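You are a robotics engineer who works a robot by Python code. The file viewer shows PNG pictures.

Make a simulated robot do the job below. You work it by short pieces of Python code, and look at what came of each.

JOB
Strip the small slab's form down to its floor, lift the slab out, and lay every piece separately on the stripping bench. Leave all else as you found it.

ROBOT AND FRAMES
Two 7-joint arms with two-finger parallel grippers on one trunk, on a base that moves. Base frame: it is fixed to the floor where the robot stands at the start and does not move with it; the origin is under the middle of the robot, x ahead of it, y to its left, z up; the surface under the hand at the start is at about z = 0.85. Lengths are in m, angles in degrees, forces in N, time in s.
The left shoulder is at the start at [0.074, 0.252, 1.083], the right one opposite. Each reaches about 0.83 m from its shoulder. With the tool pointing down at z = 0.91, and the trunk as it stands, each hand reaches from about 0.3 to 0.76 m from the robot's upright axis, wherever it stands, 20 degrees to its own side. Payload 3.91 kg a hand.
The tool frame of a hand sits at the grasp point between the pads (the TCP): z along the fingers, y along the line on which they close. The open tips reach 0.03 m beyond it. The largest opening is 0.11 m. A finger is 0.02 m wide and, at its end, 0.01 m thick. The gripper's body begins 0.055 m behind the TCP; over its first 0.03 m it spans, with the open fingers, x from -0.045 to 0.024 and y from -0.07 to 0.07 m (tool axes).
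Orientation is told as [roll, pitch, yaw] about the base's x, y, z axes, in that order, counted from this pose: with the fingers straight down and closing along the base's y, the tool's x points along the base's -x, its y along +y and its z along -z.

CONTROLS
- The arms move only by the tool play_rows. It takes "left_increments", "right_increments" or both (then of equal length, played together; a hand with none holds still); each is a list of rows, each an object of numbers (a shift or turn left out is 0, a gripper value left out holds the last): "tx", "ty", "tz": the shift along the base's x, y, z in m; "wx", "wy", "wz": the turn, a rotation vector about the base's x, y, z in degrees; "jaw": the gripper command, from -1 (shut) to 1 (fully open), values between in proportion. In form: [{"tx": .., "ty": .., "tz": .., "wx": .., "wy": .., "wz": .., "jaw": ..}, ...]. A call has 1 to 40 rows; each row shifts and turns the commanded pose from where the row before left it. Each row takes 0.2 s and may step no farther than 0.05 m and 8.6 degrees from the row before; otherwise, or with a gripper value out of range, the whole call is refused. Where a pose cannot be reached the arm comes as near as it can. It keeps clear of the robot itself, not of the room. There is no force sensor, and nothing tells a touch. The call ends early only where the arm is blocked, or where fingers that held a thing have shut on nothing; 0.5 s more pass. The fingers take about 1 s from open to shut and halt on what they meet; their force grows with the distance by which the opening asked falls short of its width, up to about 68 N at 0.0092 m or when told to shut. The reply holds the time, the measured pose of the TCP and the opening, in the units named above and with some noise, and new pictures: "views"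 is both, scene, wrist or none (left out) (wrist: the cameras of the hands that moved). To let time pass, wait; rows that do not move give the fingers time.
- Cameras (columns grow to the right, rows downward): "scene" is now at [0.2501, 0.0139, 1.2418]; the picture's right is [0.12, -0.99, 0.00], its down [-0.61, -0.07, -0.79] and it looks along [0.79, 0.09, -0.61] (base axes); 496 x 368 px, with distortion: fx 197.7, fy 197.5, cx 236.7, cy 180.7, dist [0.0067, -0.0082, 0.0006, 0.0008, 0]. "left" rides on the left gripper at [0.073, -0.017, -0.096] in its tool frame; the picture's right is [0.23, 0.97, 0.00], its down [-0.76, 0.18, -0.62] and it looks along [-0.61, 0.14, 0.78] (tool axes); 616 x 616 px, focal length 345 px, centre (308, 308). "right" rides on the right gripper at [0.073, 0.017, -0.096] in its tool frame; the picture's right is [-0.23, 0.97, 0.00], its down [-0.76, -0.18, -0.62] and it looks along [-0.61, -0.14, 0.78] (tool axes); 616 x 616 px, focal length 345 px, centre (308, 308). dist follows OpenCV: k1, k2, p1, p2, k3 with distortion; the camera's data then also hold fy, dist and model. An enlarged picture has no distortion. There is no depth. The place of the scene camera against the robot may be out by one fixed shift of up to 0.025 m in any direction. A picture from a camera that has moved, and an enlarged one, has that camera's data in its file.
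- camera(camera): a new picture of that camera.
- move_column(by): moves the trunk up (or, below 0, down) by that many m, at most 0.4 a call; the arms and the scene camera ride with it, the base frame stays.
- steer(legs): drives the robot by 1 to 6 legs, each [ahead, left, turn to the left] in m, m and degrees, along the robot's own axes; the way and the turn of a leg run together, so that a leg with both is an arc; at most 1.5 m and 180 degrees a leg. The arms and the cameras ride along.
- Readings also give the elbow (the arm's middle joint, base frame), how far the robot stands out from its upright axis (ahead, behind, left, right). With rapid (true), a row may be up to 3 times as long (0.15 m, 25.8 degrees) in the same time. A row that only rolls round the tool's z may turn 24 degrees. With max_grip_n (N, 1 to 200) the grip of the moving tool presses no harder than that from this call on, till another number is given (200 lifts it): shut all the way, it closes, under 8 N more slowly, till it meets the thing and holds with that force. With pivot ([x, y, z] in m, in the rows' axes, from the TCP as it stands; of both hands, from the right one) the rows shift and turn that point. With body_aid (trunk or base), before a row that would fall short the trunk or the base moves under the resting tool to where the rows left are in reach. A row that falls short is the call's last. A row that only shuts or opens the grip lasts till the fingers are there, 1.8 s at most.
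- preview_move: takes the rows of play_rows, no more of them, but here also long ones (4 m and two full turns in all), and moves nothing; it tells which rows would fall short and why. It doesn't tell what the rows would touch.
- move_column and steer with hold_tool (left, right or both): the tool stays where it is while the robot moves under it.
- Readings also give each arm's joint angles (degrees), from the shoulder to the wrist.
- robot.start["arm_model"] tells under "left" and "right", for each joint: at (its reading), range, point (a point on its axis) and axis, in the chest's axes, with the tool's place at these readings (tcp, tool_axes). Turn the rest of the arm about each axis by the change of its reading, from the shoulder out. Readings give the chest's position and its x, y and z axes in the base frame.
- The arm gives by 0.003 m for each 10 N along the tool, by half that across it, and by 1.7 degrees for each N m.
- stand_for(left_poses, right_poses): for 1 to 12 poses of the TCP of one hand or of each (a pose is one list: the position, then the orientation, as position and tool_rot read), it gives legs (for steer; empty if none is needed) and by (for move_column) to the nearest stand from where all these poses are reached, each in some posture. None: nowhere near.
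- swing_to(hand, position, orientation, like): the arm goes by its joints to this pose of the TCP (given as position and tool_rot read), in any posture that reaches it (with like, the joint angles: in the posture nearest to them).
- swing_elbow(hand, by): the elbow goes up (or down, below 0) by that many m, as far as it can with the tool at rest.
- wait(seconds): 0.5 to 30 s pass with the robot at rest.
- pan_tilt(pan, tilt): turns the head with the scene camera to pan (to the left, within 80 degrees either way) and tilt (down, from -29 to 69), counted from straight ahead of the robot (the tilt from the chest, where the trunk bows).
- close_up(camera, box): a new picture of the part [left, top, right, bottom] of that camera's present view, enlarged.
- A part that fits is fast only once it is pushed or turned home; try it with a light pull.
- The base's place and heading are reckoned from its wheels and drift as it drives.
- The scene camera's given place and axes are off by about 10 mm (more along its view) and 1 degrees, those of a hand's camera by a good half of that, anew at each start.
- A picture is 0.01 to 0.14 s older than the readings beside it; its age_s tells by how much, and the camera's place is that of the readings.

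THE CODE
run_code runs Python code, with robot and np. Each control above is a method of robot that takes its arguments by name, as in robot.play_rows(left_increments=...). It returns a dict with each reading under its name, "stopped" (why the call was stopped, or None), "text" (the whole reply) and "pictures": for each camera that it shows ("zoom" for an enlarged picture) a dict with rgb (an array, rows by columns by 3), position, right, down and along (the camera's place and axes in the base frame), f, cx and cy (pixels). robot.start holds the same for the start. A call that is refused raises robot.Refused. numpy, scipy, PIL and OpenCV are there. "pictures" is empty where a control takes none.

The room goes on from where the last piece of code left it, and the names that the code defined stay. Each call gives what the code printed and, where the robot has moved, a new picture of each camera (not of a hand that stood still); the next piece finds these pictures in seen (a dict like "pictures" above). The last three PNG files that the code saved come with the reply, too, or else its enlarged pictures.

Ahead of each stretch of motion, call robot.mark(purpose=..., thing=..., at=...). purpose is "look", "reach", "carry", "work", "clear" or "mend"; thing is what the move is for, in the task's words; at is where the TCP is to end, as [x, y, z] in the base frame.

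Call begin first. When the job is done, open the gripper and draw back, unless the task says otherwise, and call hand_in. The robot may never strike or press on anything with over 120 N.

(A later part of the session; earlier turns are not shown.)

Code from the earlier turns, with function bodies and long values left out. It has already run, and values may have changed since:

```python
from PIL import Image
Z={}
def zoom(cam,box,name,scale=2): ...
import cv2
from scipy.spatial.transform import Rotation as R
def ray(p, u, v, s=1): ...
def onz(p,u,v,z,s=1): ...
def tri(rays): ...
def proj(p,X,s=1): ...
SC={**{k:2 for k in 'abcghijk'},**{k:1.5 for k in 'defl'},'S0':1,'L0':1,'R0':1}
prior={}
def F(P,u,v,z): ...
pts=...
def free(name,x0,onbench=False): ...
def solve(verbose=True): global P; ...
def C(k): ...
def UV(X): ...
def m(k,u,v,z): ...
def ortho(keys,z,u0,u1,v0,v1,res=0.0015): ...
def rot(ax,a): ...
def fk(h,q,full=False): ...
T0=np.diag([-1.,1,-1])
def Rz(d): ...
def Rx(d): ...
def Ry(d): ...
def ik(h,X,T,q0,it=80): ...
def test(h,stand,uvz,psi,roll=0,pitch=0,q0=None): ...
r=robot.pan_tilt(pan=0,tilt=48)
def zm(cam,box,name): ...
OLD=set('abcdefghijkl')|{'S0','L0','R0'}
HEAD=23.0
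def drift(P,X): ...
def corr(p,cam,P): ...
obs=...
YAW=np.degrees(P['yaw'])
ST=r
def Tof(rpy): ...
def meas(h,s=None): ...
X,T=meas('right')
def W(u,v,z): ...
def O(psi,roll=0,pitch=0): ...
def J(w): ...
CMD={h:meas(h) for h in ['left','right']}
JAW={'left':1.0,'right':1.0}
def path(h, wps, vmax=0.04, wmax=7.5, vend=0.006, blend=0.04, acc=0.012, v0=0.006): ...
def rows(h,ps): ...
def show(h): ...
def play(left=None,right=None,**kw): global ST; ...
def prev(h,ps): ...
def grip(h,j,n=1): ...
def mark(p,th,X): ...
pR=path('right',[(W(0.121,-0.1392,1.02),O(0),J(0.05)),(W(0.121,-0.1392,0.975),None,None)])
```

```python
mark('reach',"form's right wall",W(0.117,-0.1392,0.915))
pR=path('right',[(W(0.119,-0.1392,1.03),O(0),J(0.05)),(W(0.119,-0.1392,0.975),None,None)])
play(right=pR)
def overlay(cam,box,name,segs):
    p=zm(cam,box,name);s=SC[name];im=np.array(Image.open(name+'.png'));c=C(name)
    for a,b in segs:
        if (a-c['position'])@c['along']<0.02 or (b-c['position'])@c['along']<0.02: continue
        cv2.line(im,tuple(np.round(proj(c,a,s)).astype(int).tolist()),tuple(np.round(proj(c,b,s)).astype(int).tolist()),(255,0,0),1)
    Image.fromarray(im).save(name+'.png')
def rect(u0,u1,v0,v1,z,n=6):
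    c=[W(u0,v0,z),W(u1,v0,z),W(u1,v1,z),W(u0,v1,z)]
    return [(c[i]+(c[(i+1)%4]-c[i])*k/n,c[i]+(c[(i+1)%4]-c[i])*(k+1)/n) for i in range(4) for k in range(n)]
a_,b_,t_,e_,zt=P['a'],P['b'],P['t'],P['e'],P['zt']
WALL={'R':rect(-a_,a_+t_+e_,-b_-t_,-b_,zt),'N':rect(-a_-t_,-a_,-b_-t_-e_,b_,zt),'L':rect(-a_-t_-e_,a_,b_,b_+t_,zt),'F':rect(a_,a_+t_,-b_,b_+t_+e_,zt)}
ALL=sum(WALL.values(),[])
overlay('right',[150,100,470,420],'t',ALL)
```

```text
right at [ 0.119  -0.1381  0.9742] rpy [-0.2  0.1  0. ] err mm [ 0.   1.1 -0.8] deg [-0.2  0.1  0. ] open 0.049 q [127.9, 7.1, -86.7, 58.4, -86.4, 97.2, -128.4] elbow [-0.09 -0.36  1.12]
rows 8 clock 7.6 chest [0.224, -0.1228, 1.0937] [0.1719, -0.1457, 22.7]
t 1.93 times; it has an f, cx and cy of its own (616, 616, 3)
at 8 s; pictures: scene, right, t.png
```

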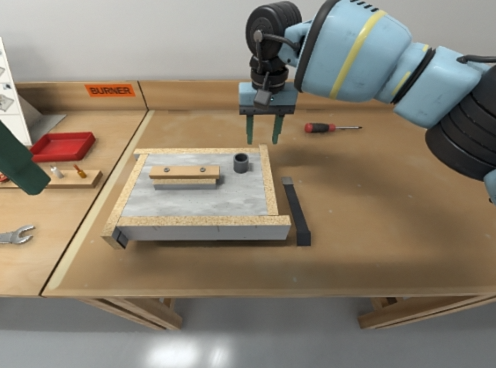

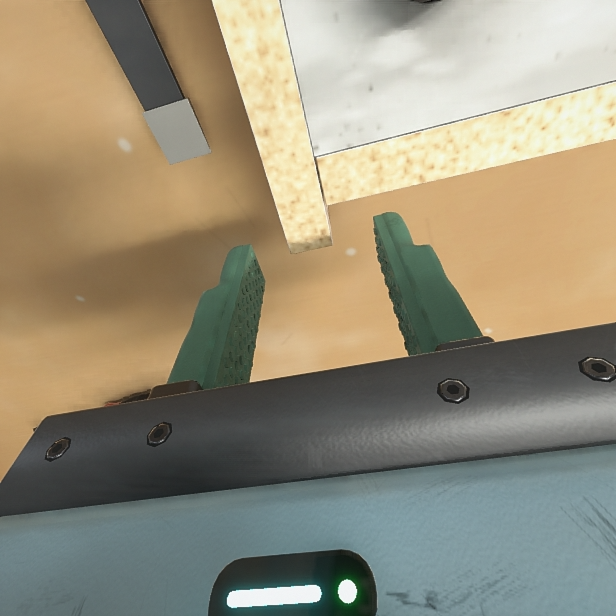

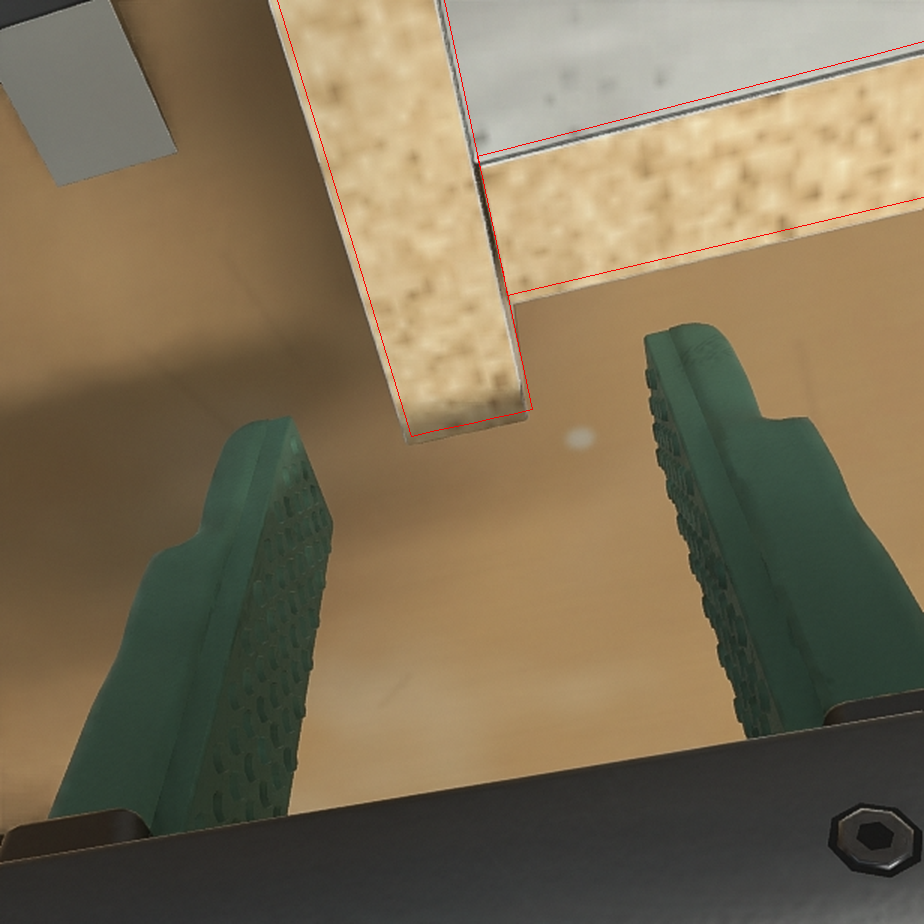

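```python
print(m('t',514,304,zt),m('t',527,419,zt),m('t',408,445,zt),m('t',644,336,0.9442),m('t',290,416,0.9442),m('t',333,523,0.9442))
play(right=path('right',[(W(0.117,-0.1402,0.915),None,None)],vmax=0.025))
play(right=grip('right',-1))
zm('scene',[95,110,335,260],'u0')
mark('work',"form's right wall",W(0.117,-0.165,0.915))
play(right=path('right',[(W(0.117,-0.1452,0.915),None,None)],vmax=0.002,v0=0.002,vend=0.002))
overlay('scene',[95,110,335,260],'u1',ALL)
zm('right',[130,0,500,370],'u2')
```

```text
[ 0.1054 -0.129   0.9374] [ 0.1237 -0.1307  0.9374] [ 0.1237 -0.1495  0.9374] [ 0.1112 -0.1125  0.9442] [ 0.1113 -0.1635  0.9442] [ 0.1305 -0.1632  0.9442]
right at [ 0.117  -0.1409  0.9148] rpy [-0.2  0.  -0.1] err mm [ 0.  -0.7 -0.2] deg [-0.2  0.  -0.1] open 0.049 q [122.7, 8.5, -88.8, 61.4, -89.3, 92.3, -127.1] elbow [-0.09 -0.37  1.09]
rows 5 clock 8.9 chest [0.2242, -0.1229, 1.0937] [0.1719, -0.1457, 22.7]
right at [ 0.1169 -0.1414  0.9148] rpy [-0.1  0.  -0.1] err mm [-0.1 -1.2 -0.2] deg [-0.1  0.  -0.1] open 0.0184 q [122.7, 8.6, -88.8, 61.4, -89.3, 92.2, -127.1] elbow [-0.09 -0.37  1.09]
rows 1 clock 9.7 chest [0.2241, -0.1231, 1.0937] [0.1719, -0.1457, 22.7]
u0 2.07 times; it has an f, cx and cy of its own (369, 496, 3)
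right at [ 0.1169 -0.1414  0.9148] rpy [-0.1  0.  -0.1] err mm [-0.1  3.8 -0.2] deg [-0.1  0.  -0.1] open 0.0184 q [122.7, 8.9, -88.8, 61.8, -89.3, 92.2, -127.0] elbow [-0.09 -0.37  1.09]
rows 3 clock 10.6 chest [0.2229, -0.1219, 1.0929] [0.1719, -0.1456, 22.7]
u1 2.07 times; it has an f, cx and cy of its own (369, 496, 3)
u2 1.67 times; it has an f, cx and cy of its own (616, 616, 3)
at 11 s; pictures: scene, right, u0.png, u1.png, u2.png
```

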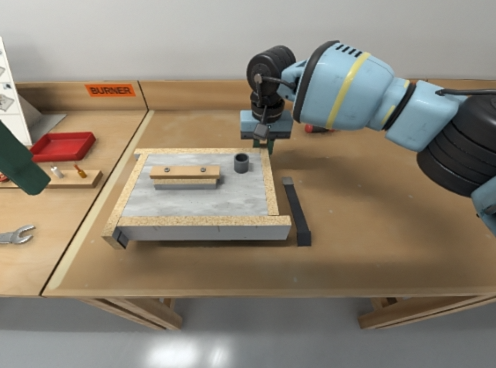

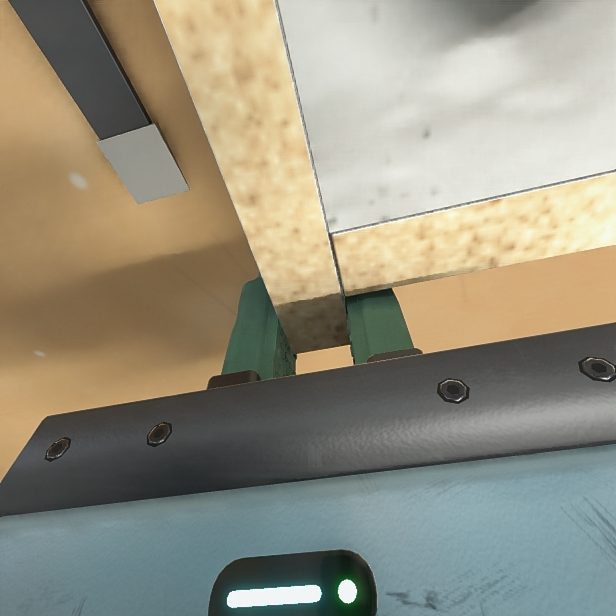

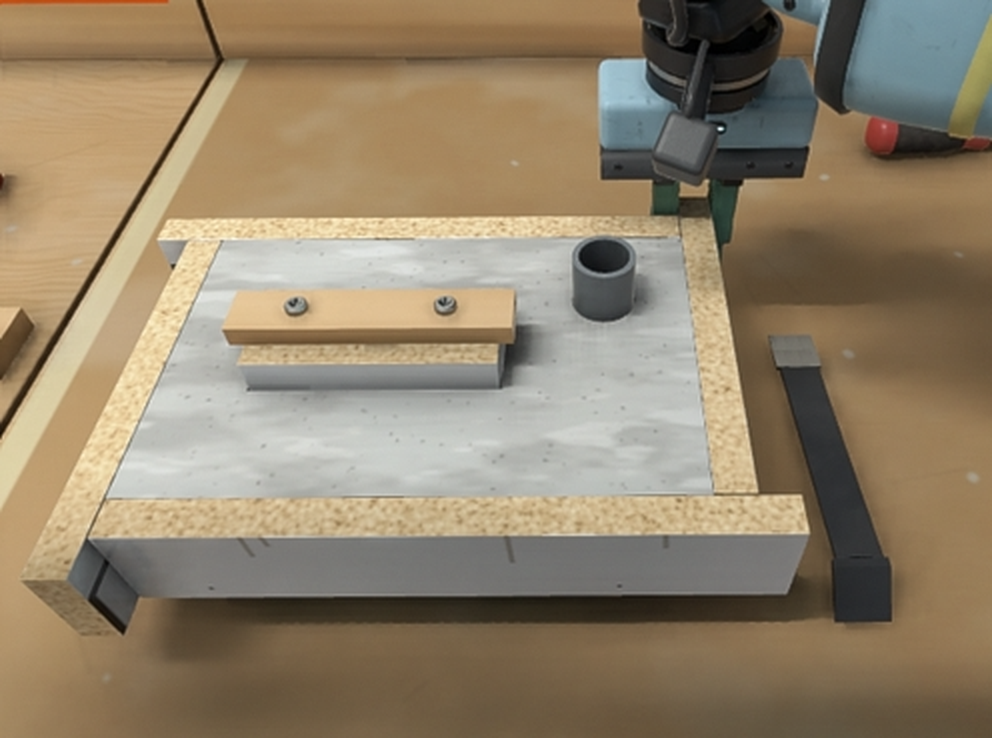

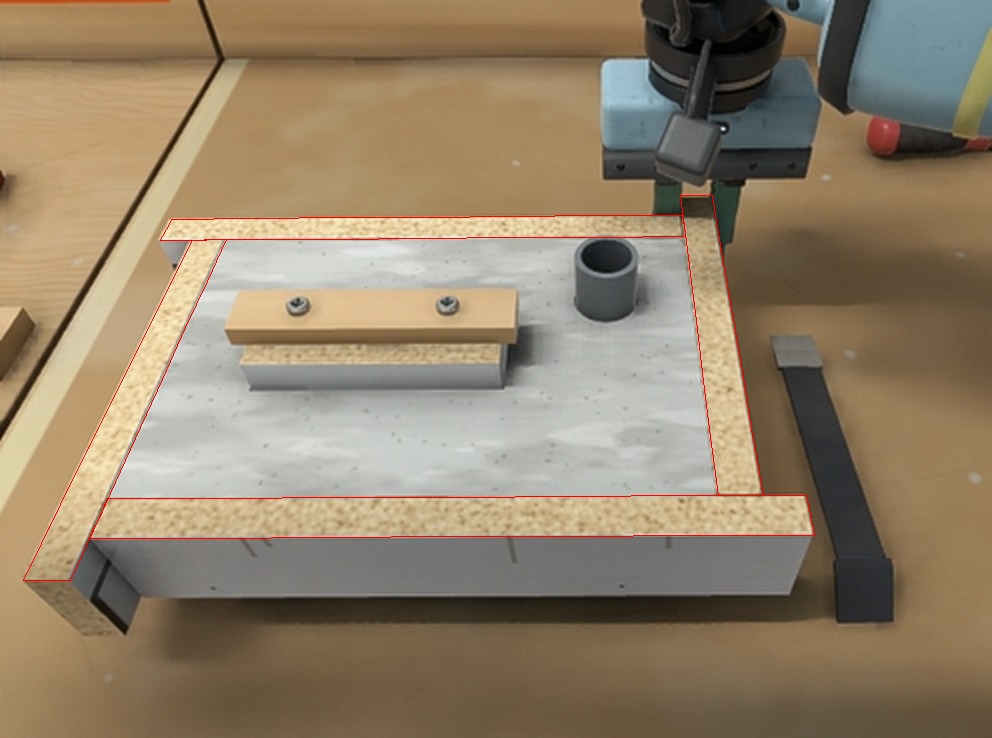

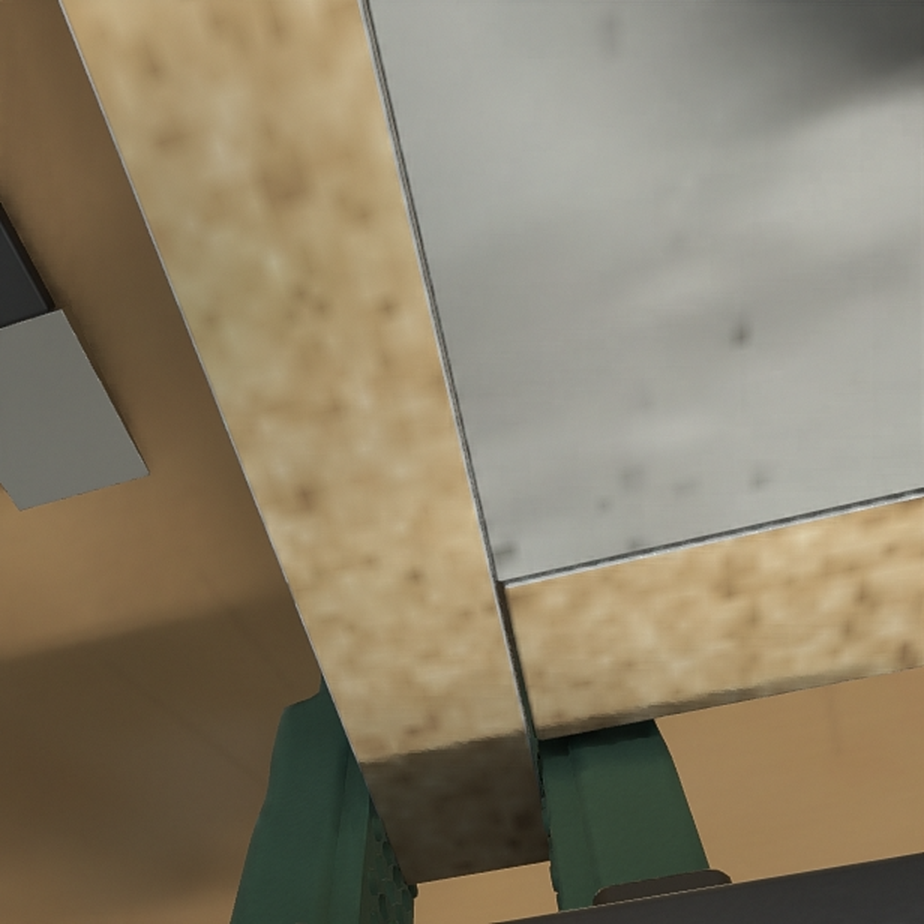

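```python
play(right=path('right',[(W(0.117,-0.1502,0.915),None,None)],vmax=0.002,v0=0.002,vend=0.002))
zm('scene',[200,120,330,250],'u1');
```

```text
right at [ 0.1173 -0.141   0.9143] rpy [-0.1  0.  -0.1] err mm [ 0.3  9.2 -0.7] deg [-0.1  0.  -0.1] open 0.0184 q [122.7, 9.2, -88.7, 62.3, -89.2, 92.1, -126.8] elbow [-0.09 -0.37  1.09]
rows 3 clock 11.3 chest [0.2233, -0.1202, 1.0928] [0.172, -0.1455, 22.7]
u1 2.84 times; it has an f, cx and cy of its own (369, 496, 3)
at 11 s; pictures: scene, u1.png
```

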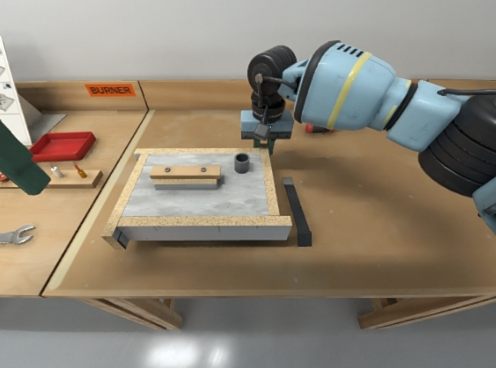

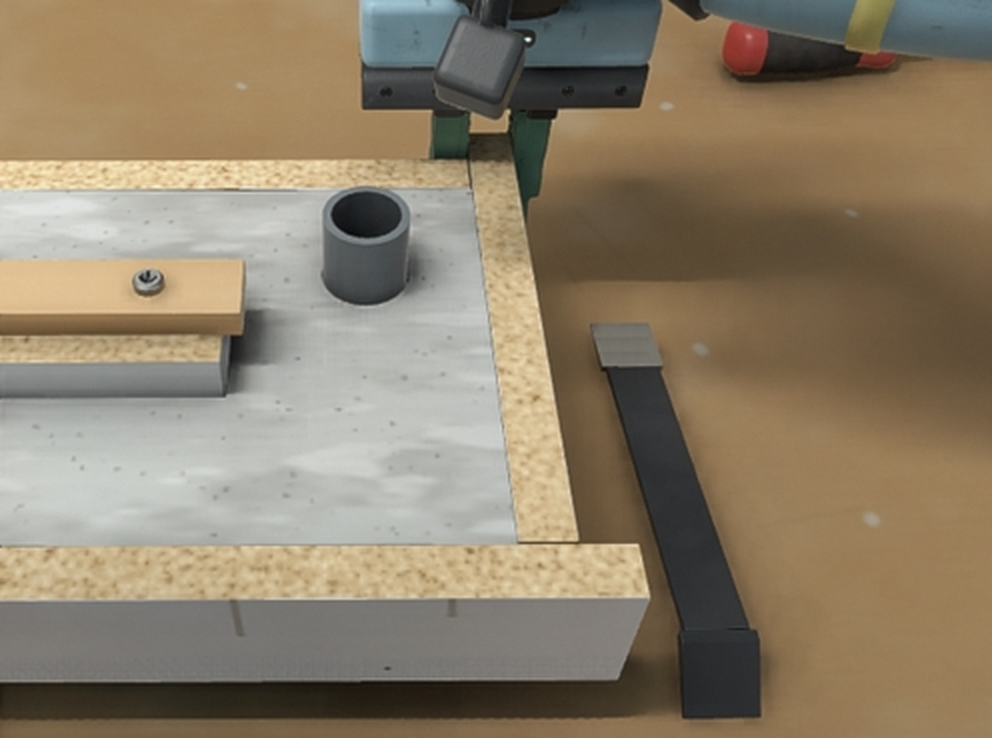

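```python
print(ST['text'])
def fkw(h,s):
    cR=np.array(s['chest axes']).T;x,t=fk(h,s[h+'_joint angles']);return np.array(s['chest position'])+cR@x,cR@t
B=Rz(YAW).T
for s in [robot.start,r,ST]:
    for h in ['right','left']:
        print(h,(B@(np.array(s[h+'_position'])-fkw(h,s)[0])*1000).round(1))
cR0=np.array(r['chest axes']).T;cR1=np.array(ST['chest axes']).T
print(np.degrees(B@R.from_matrix(cR1@cR0.T).as_rotvec()))
print(UV(np.array([0.2241,-0.1231,1.0937])+cR0@fk('right',ST['right_joint angles'])[0]),UV(np.array([0.2241,-0.1231,1.0937])+cR0@fk('right',[122.7, 8.6, -88.8, 61.4, -89.3, 92.2, -127.1])[0]))
zm('right',[60,90,220,250],'u2')
zm('scene',[265,165,345,255],'u3');
```

```text
clock: 11.3
left_position: [0.3878, 0.2326, 1.1275]
left_tool_rot: [-0.1, 0.0, 23.0]
left_opening: 0.11
left_joint angles: [21.9, 131.7, 40.9, 123.0, 138.6, -87.0, 50.7]
left_elbow: [0.1021, 0.3542, 1.31]
right_position: [0.7564, 0.0537, 0.9143]
right_tool_rot: [-0.1, 0.0, 23.0]
right_opening: 0.0184
right_joint angles: [122.7, 9.2, -88.7, 62.3, -89.2, 92.1, -126.8]
right_elbow: [0.6548, -0.2393, 1.0945]
right joints allow a turn about the tool's z of: [300.0, -40.0]
trunk travel left (down, up): [-0.347, 0.167]
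robot x, y, heading: [0.172, -0.1455, 22.7]
stands out: [0.668, 0.306, 0.568, 0.342]
chest position: [0.2233, -0.1202, 1.0928]
chest axes: [[0.7891, 0.3345, -0.5152], [-0.3912, 0.9203, -0.0016], [0.4736, 0.2029, 0.857]]
head pan, tilt: [0.0, 48.0]
right [ 0.5 -0.8 -0.1]
left [-0.4  0.1  2.3]
right [ 0.  -0.1  1.2]
left [-0.3  0.5  1.3]
right [ 0.2 -0.6 -0.8]
left [ 2.  -1.8 -0.1]
[-0.0929  0.1016  0.0381]
[ 0.117  -0.1435  0.9169] [ 0.1184 -0.1418  0.9164]
u2 3.85 times; it has an f, cx and cy of its own (616, 616, 3)
u3 4.10 times; it has an f, cx and cy of its own (369, 496, 3)
at 11 s; pictures: u2.png, u3.png
```

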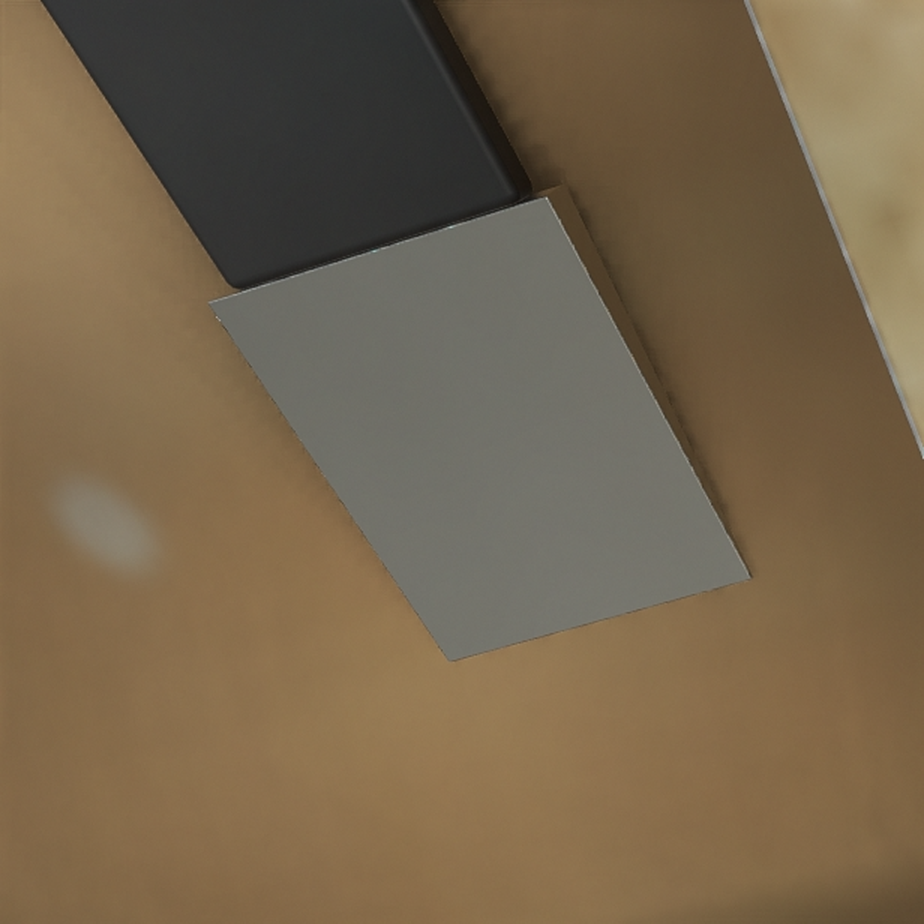

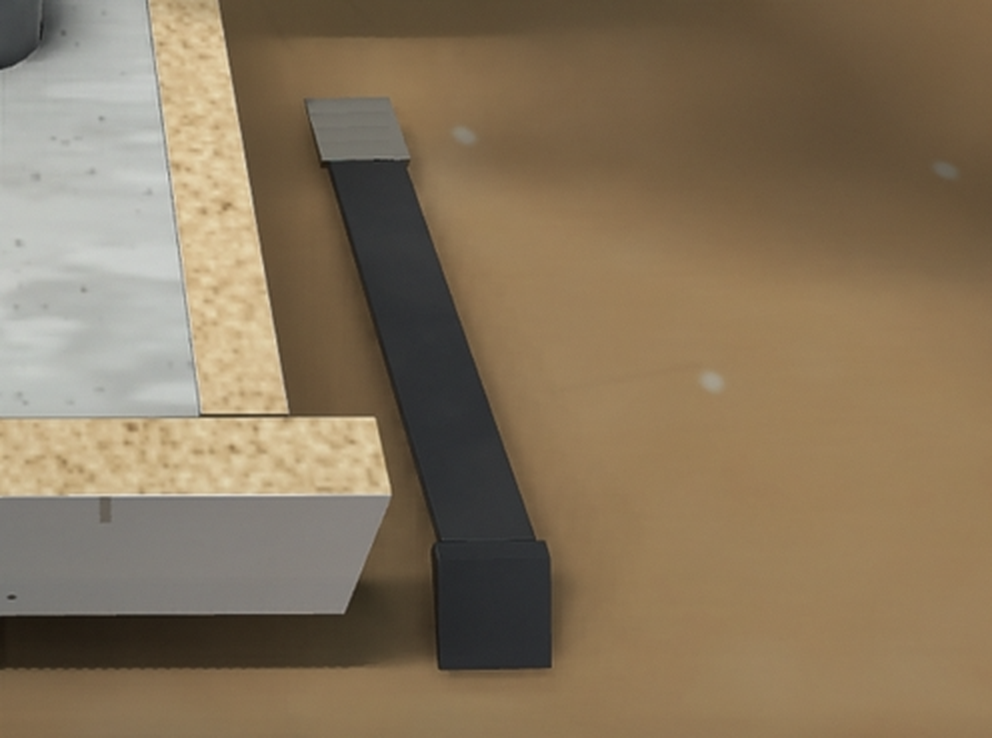

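```python
play(right=path('right',[(W(0.117,-0.1542,0.915),None,None)],vmax=0.0015,v0=0.0015,vend=0.0015))
zm('scene',[200,120,330,250],'u1');
```

```text
right at [ 0.1173 -0.141   0.9143] rpy [ 0.   0.  -0.1] err mm [ 0.3 13.2 -0.7] deg [ 0.   0.  -0.1] open 0.0184 q [122.7, 9.3, -88.8, 62.3, -89.2, 92.1, -126.9] elbow [-0.09 -0.37  1.09]
rows 3 clock 12.1 chest [0.2228, -0.1197, 1.0928] [0.1719, -0.1456, 22.7]
u1 2.84 times; it has an f, cx and cy of its own (369, 496, 3)
at 12 s; pictures: scene, u1.png
```

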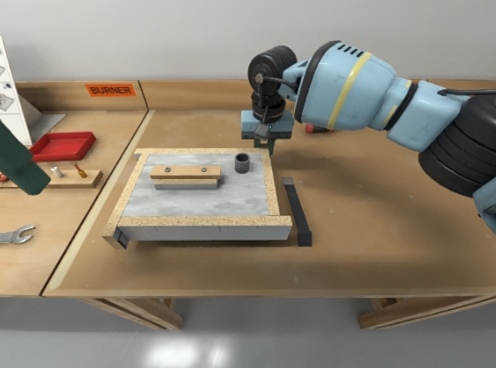

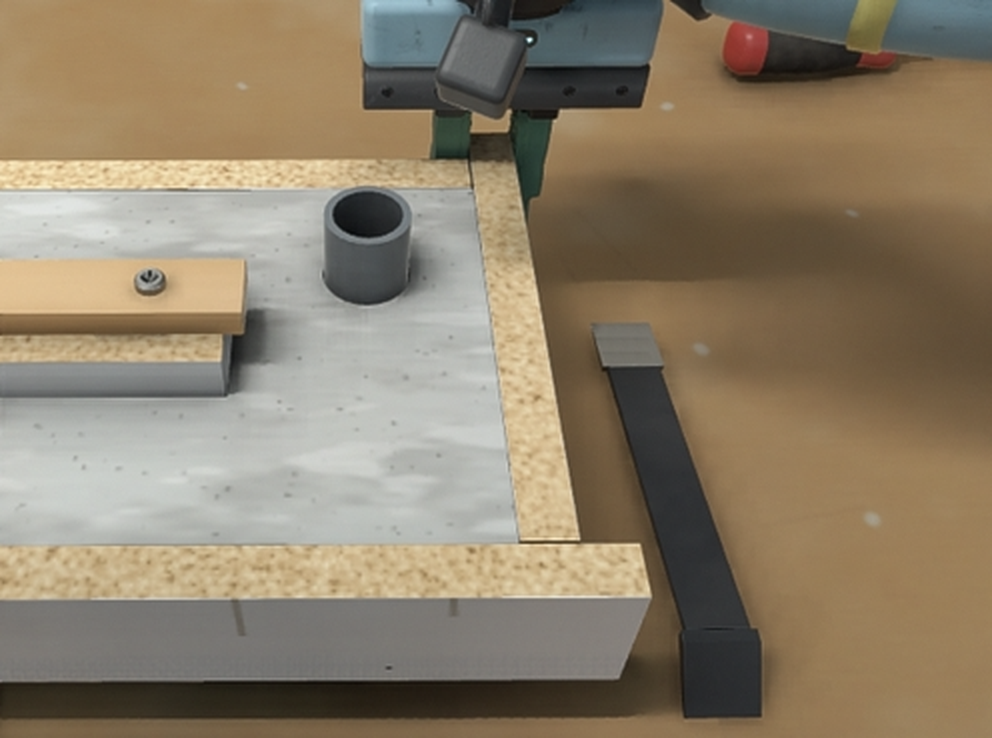

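```python
play(right=path('right',[(W(0.117,-0.147,0.915),O(0,4.5),None)],vmax=0.002,wmax=1.2,v0=0.002,vend=0.002))
zm('scene',[200,120,330,250],'u1');
```

```text
right at [ 0.1173 -0.1409  0.9142] rpy [ 0.3 -0.1 -0.1] err mm [ 0.3  6.1 -0.8] deg [-4.2 -0.1 -0.1] open 0.0184 q [122.5, 9.2, -88.5, 62.2, -89.2, 91.9, -127.0] elbow [-0.09 -0.37  1.09]
rows 4 clock 13.1 chest [0.2231, -0.1207, 1.0928] [0.172, -0.1458, 22.7]
u1 2.84 times; it has an f, cx and cy of its own (369, 496, 3)
at 13 s; pictures: scene, u1.png
```

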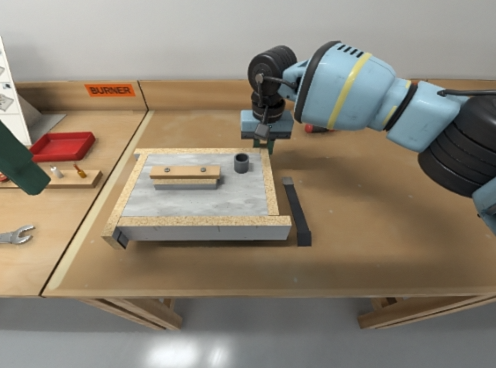

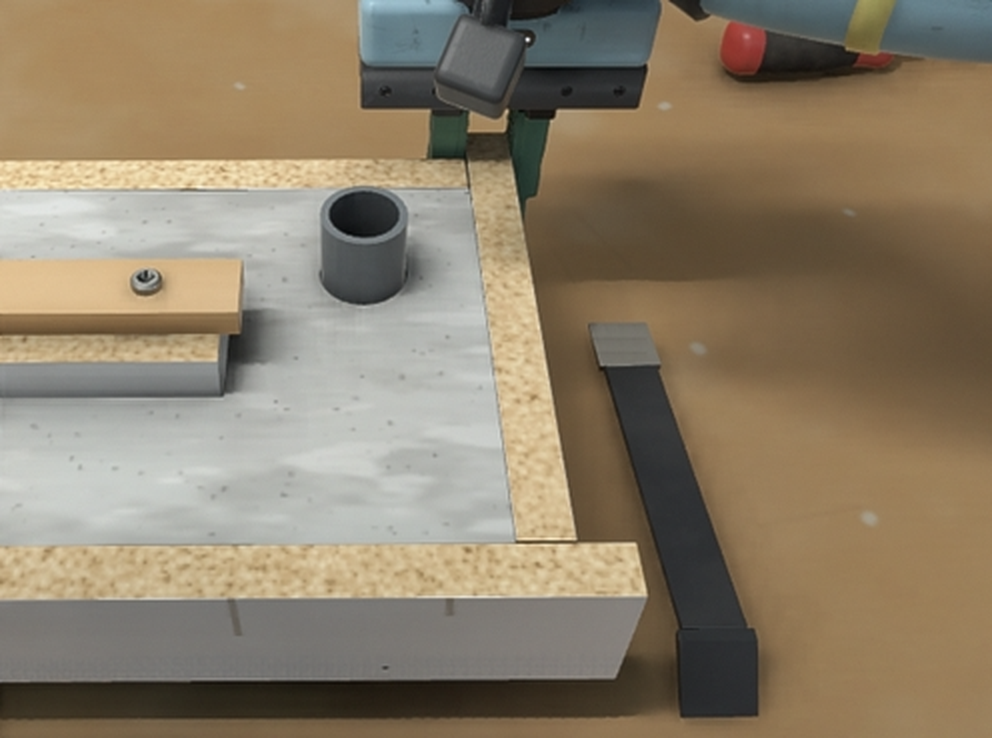

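```python
mark('clear',"form's right wall",W(0.119,-0.141,1.0))
play(right=path('right',[(W(0.117,-0.1408,0.915),O(0),None)],vmax=0.004,wmax=2.5,v0=0.004,vend=0.004)+[(W(0.117,-0.1408,0.915),O(0),J(0.05))])
mark('reach',"pipe sleeve",W(0.035,-0.086,0.972))
play(right=path('right',[(W(0.121,-0.1408,1.02),O(0),None),(W(0.035,-0.086,1.02),O(-35),None),(W(0.035,-0.086,1.003),None,None)],blend=0.03))
def circ(u,v,z,r,n=24):
    q=[W(u+r*np.cos(a),v+r*np.sin(a),z) for a in np.linspace(0,2*np.pi,n+1)];return list(zip(q[:-1],q[1:]))
overlay('right',[150,80,470,400],'t',ALL+circ(0.035,-0.086,0.9672,0.016))
```

```text
right at [ 0.1171 -0.1396  0.9145] rpy [-0.3  0.  -0.1] err mm [ 0.1  1.2 -0.5] deg [-0.3  0.  -0.1] open 0.0502 q [122.6, 8.6, -88.8, 61.8, -89.4, 92.2, -126.9] elbow [-0.09 -0.37  1.09]
rows 3 clock 14.2 chest [0.2229, -0.1231, 1.0928] [0.1719, -0.1457, 22.7]
right at [ 0.0351 -0.0843  1.0008] rpy [  0.2   0.  -35. ] err mm [ 0.1  1.7 -2.2] deg [ 0.2 -0.1  0. ] open 0.0502 q [130.4, 7.4, -84.3, 76.5, -82.6, 98.7, -74.9] elbow [-0.1  -0.36  1.14]
rows 11 clock 16.7 chest [0.2229, -0.123, 1.0927] [0.1719, -0.1457, 22.7]
t 1.93 times; it has an f, cx and cy of its own (616, 616, 3)
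at 17 s; pictures: scene, right, t.png
```

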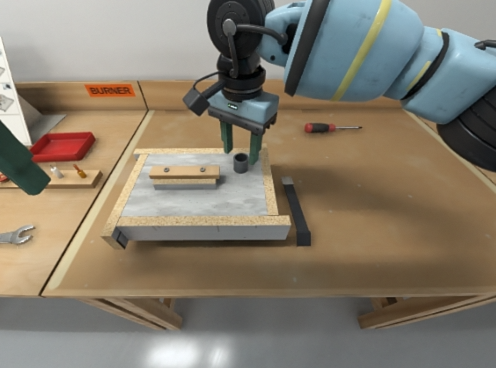

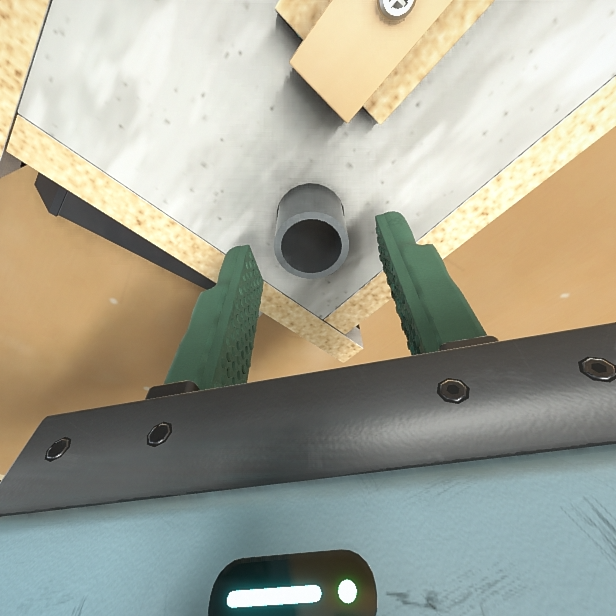

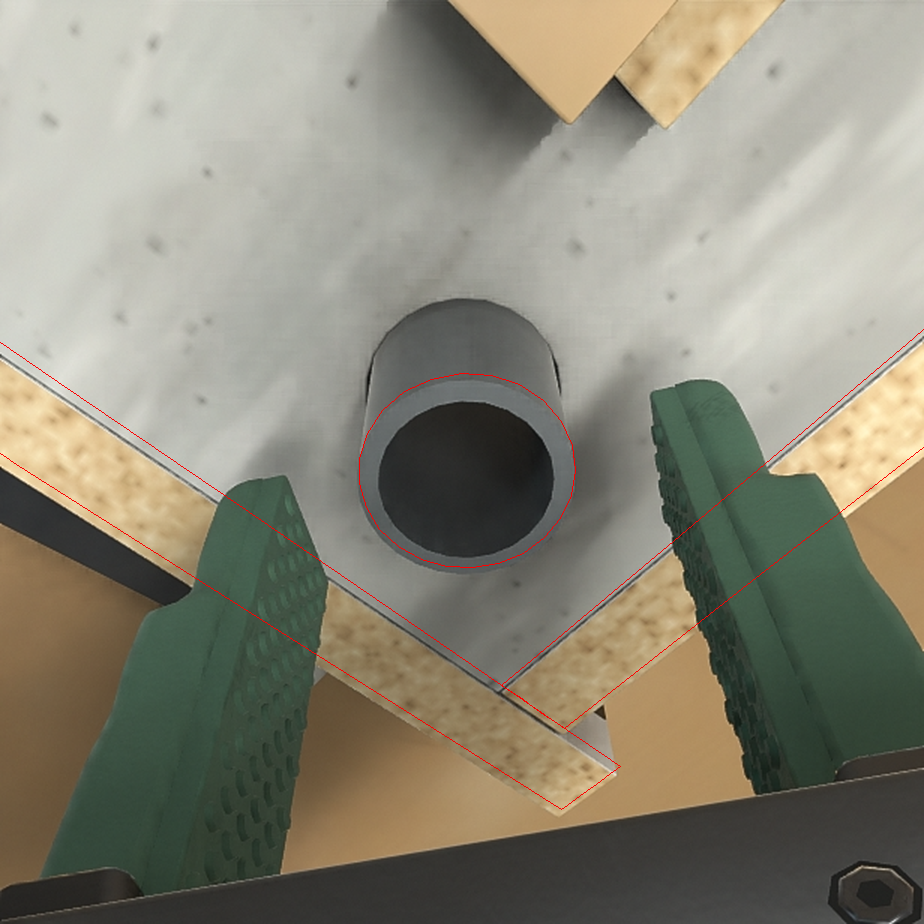

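```python
zm('right',[360,0,430,70],'scr')
play(right=path('right',[(W(0.035,-0.0862,0.973),None,None)],vmax=0.02)+[(W(0.035,-0.0862,0.973),O(-35),-1)])
mark('work',"pipe sleeve",W(0.035,-0.0862,1.03))
play(right=path('right',[(W(0.035,-0.0862,0.987),None,None)],vmax=0.004,v0=0.003,vend=0.003))
zm('scene',[190,110,300,200],'u1');
```

```text
scr 8.80 times; it has an f, cx and cy of its own (616, 616, 3)
right at [ 0.0341 -0.0862  0.9716] rpy [ -0.1  -0.2 -34.9] err mm [-0.9 -0.  -1.4] deg [-0.2 -0.1  0.1] open 0.0308 q [127.8, 8.0, -85.9, 78.4, -84.5, 96.5, -74.3] elbow [-0.09 -0.37  1.13]
rows 4 clock 18.1 chest [0.2228, -0.1234, 1.0928] [0.1719, -0.1458, 22.7]
right at [ 0.0349 -0.0836  0.9862] rpy [ -0.2  -0.1 -34.8] err mm [-0.1  2.6 -0.8] deg [-0.2  0.   0.2] open 0.0304 q [129.0, 7.6, -85.0, 77.3, -83.5, 97.8, -74.7] elbow [-0.09 -0.36  1.13]
rows 4 clock 19.4 chest [0.2227, -0.1231, 1.0928] [0.1719, -0.1457, 22.7]
u1 4.09 times; it has an f, cx and cy of its own (369, 496, 3)
at 19 s; pictures: scene, right, scr.png, u1.png
```

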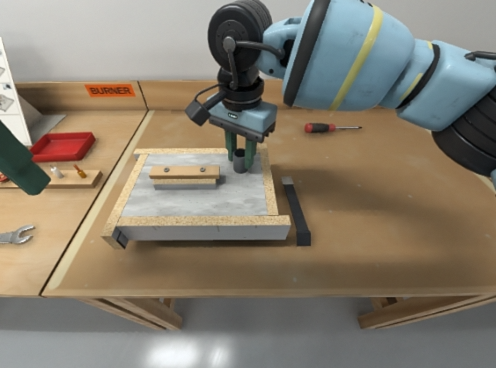

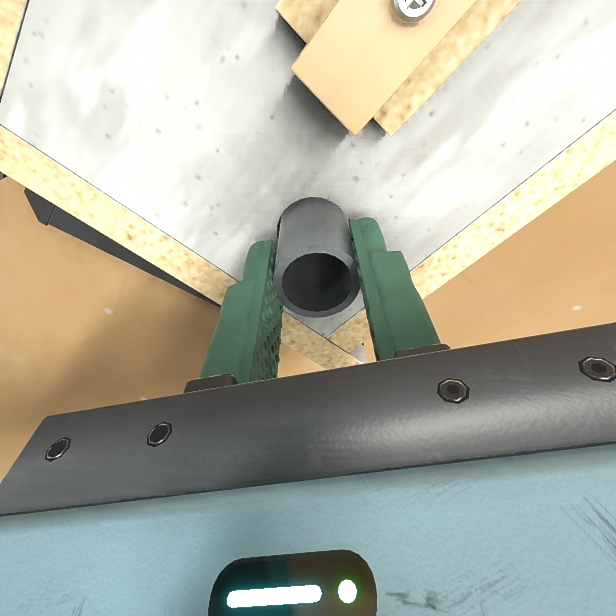

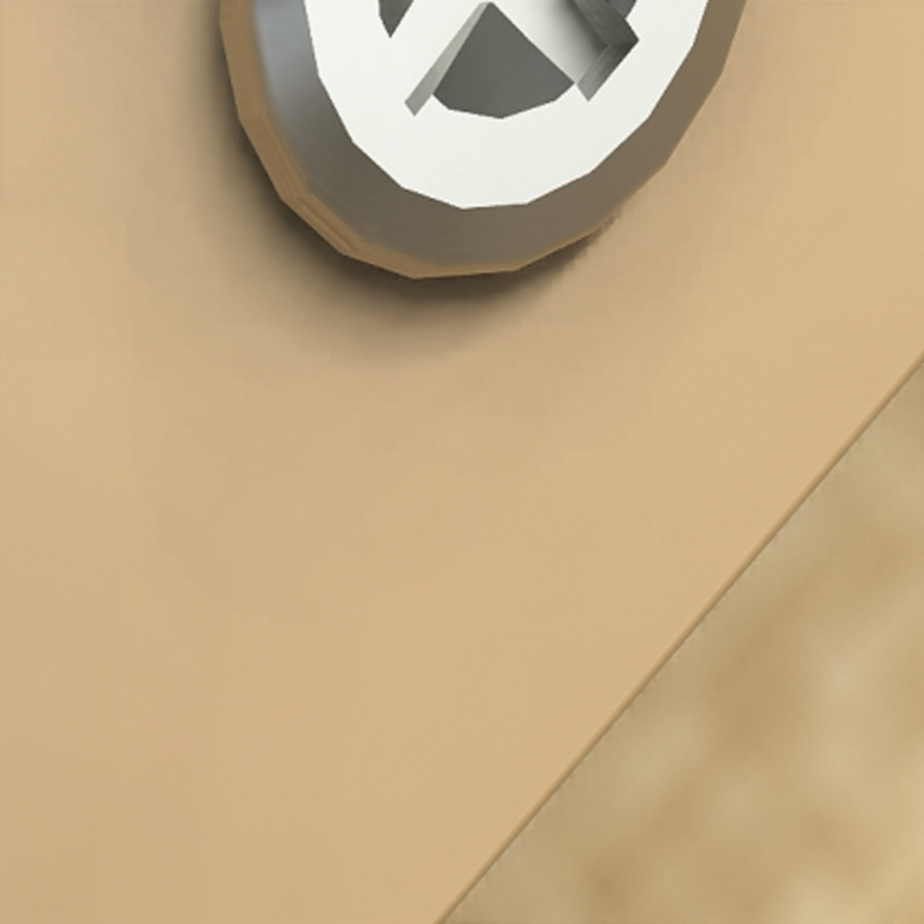

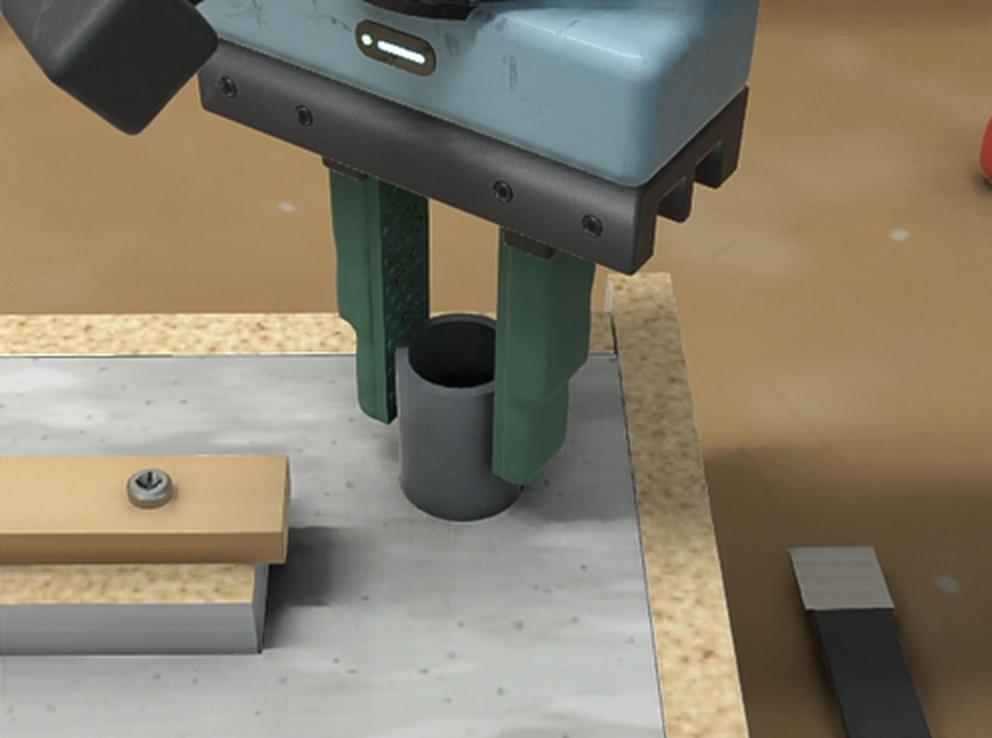

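```python
HC={}
for h,k in [('right','R1'),('left','L1')]:
    X,T=meas(h,r);c=C(k)
    HC[h]=(T.T@(c['position']-X),T.T@np.array([c['right'],c['down'],c['along']]).T)
def vcam(h,X,T):
    A=T@HC[h][1];return dict(position=X+T@HC[h][0],right=A[:,0],down=A[:,1],along=A[:,2],f=345.4,cx=308,cy=308)
c=vcam('right',W(-0.03,-0.28,1.03),O(-15))
print([proj(c,W(u,-0.149,z)).round() for u in (-0.085,0.122) for z in (0.884,0.937)])
mark('carry',"pipe sleeve",W(-0.11,-0.67,0.92))
play(right=path('right',[(W(0.035,-0.0862,1.05),None,None),(W(-0.03,-0.28,1.03),O(-15),None)],blend=0.02))
zm('right',[330,0,616,330],'v');
```

```text
[array([496., -77.]), array([ 561., -113.]), array([541., 256.]), array([583., 296.])]
right at [-0.0295 -0.2793  1.0275] rpy [  0.3  -0.1 -15.1] err mm [ 0.5  0.7 -2.5] deg [ 0.3 -0.2 -0.1] open 0.0304 q [134.0, 42.1, -82.6, 108.7, -75.4, 101.8, -96.2] elbow [-0.16 -0.55  1.15]
rows 10 clock 21.9 chest [0.2227, -0.123, 1.0931] [0.1719, -0.1457, 22.7]
v 1.87 times; it has an f, cx and cy of its own (616, 616, 3)
at 22 s; pictures: scene, right, v.png
```

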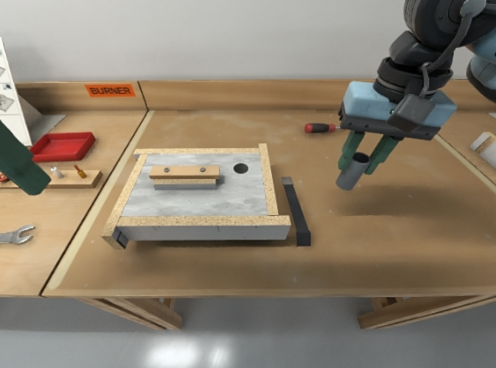

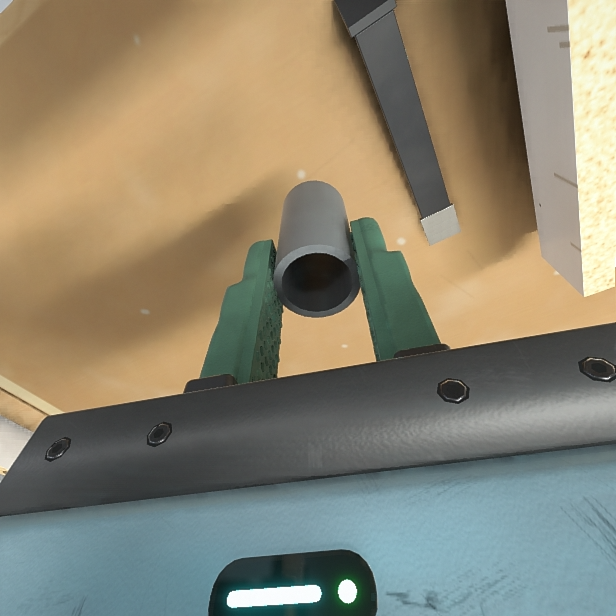

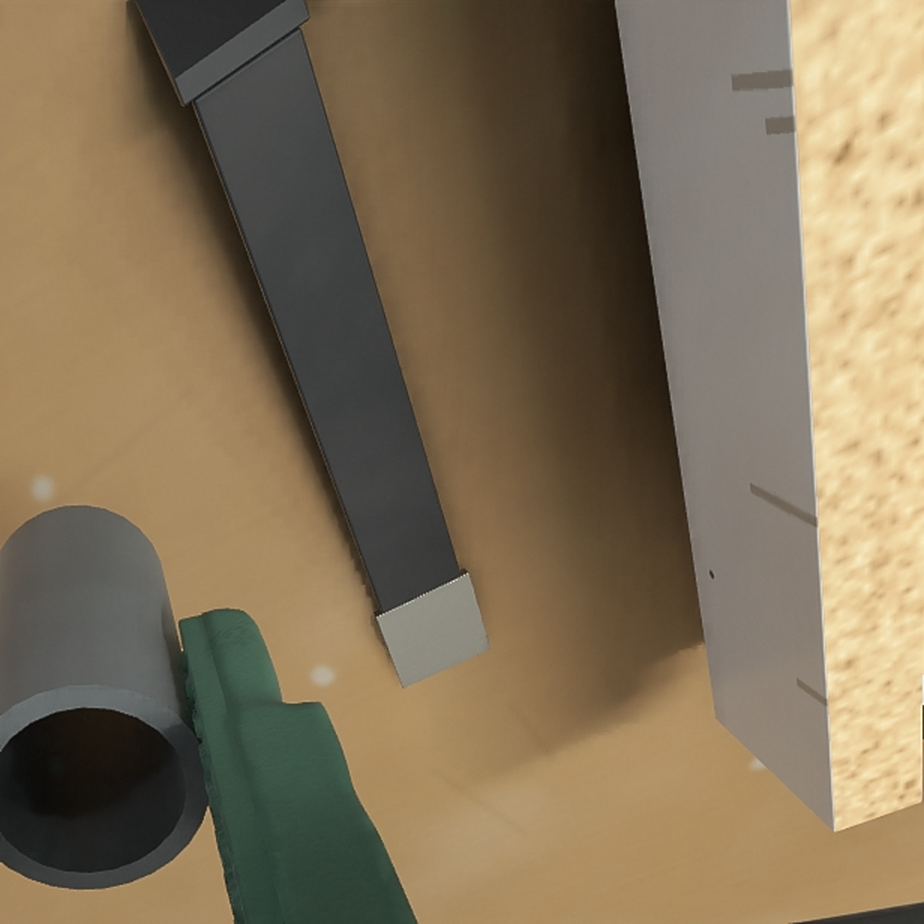

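```python
X,T=meas('right');c=C('v')
ax=X+np.array([0.0008,-0.0003,0])*0
def zat(px,rad):
    o,d=ray(c,*px,1.5)
    dh=np.linalg.norm((ax-o)[:2])-rad
    return (o+d*dh/np.linalg.norm(d[:2]))[2]-X[2]
print('pipe bottom',zat((78,506),0.016),'top near',zat((84,685),0.016),'top far',zat((92,888),-0.016))
zm('scene',[310,130,400,200],'w')
u=UV(X)
overlay('scene',[310,130,400,200],'w',circ(u[0],u[1],u[2]-0.0045,0.016)+circ(u[0],u[1],u[2]-0.0695,0.016))
def t3(*o): 
    x,e=tri([ray(C(k),a,b,SC[k]) for k,a,b in o]);return UV(x),e
print('blade root L',t3(('v',468,573),('p',215,631),('s',599,120),('k',551,464)))
print('blade root R',t3(('v',377,617),('p',140,650),('s',689,118),('k',606,422)))
print('tip L',t3(('v',490,648),('p',239,697),('s',584,58),('k',513,448)))
print('tip R',t3(('v',403,687),('p',168,713),('s',668,56),('k',569,407)))
print('shank knee R',t3(('v',196,102),('e',178,386),('s',812,495),('k',815,490)))
print('shank knee L',t3(('v',301,30),('e',268,331),('s',719,497),('k',768,535)))
print('hook top R',t3(('v',175,77),('s',829,513),('k',826,485)))
```

```text
pipe bottom -0.06613789933802727 top near -0.004580445899211583 top far -0.005265144491568785
w 5.27 times; it has an f, cx and cy of its own (369, 496, 3)
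w 5.27 times; it has an f, cx and cy of its own (369, 496, 3)
blade root L (array([ 0.0643, -0.194 ,  0.8491]), [0.0007, 0.0008, 0.0011, 0.0008])
blade root R (array([ 0.0649, -0.222 ,  0.8489]), [0.0006, 0.0008, 0.0007, 0.0009])
tip L (array([ 0.093 , -0.1938,  0.8473]), [0.0009, 0.0007, 0.0011, 0.0008])
tip R (array([ 0.0935, -0.2215,  0.8471]), [0.0008, 0.0008, 0.001, 0.0007])
shank knee R (array([-0.076 , -0.2225,  0.8653]), [0.0002, 0.0006, 0.0007, 0.0003])
shank knee L (array([-0.076 , -0.1986,  0.865 ]), [0.0005, 0.0003, 0.0, 0.0007])
hook top R (array([-0.0817, -0.2245,  0.8685]), [0.0006, 0.0009, 0.0007])
at 22 s; pictures: w.png
```

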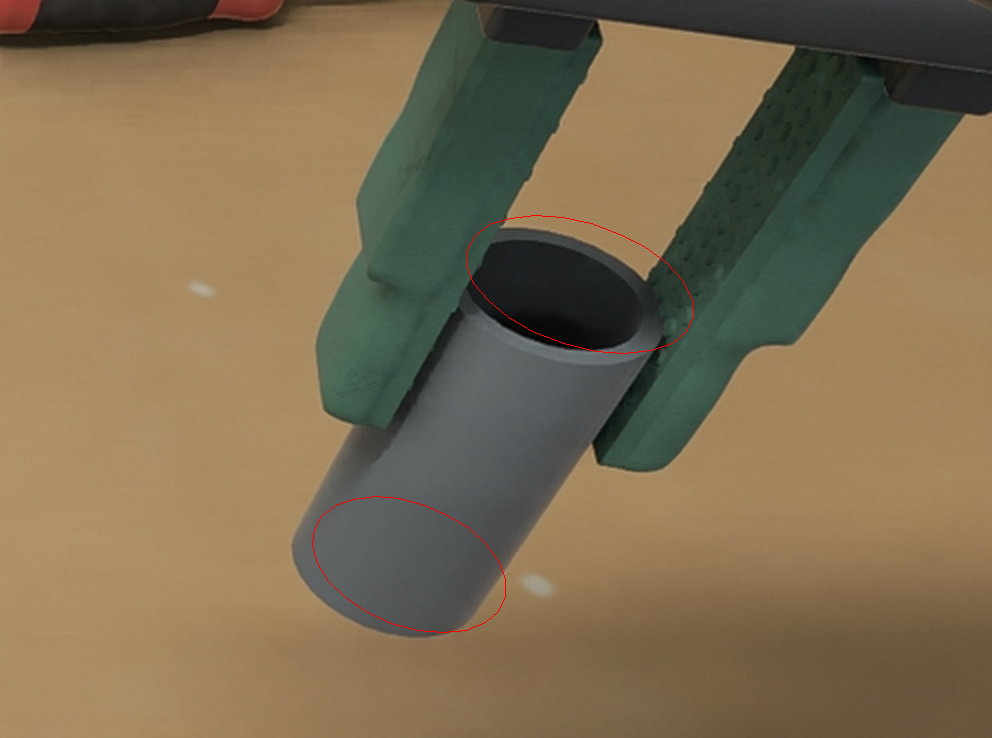

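```python
pp=path('right',[(W(-0.10,-0.66,0.98),O(-45),None),(W(-0.10,-0.66,0.916),None,None)],blend=0.05,vend=0.004)
prev('right',pp)
play(right=pp)
zm('right',[220,130,420,330],'w');
```

```text
15 every row is in reach
right at [-0.1008 -0.6579  0.9192] rpy [  0.1  -0.1 -45. ] err mm [-0.8  2.1  3.2] deg [ 0.  -0.1  0. ] open 0.0304 q [118.4, 92.0, -83.3, 101.4, -89.0, 94.1, -125.7] elbow [-0.41 -0.68  1.09]
rows 15 clock 25.1 chest [0.2229, -0.1229, 1.094] [0.1719, -0.1457, 22.7]
w 3.08 times; it has an f, cx and cy of its own (616, 616, 3)
at 25 s; pictures: scene, right, w.png
```

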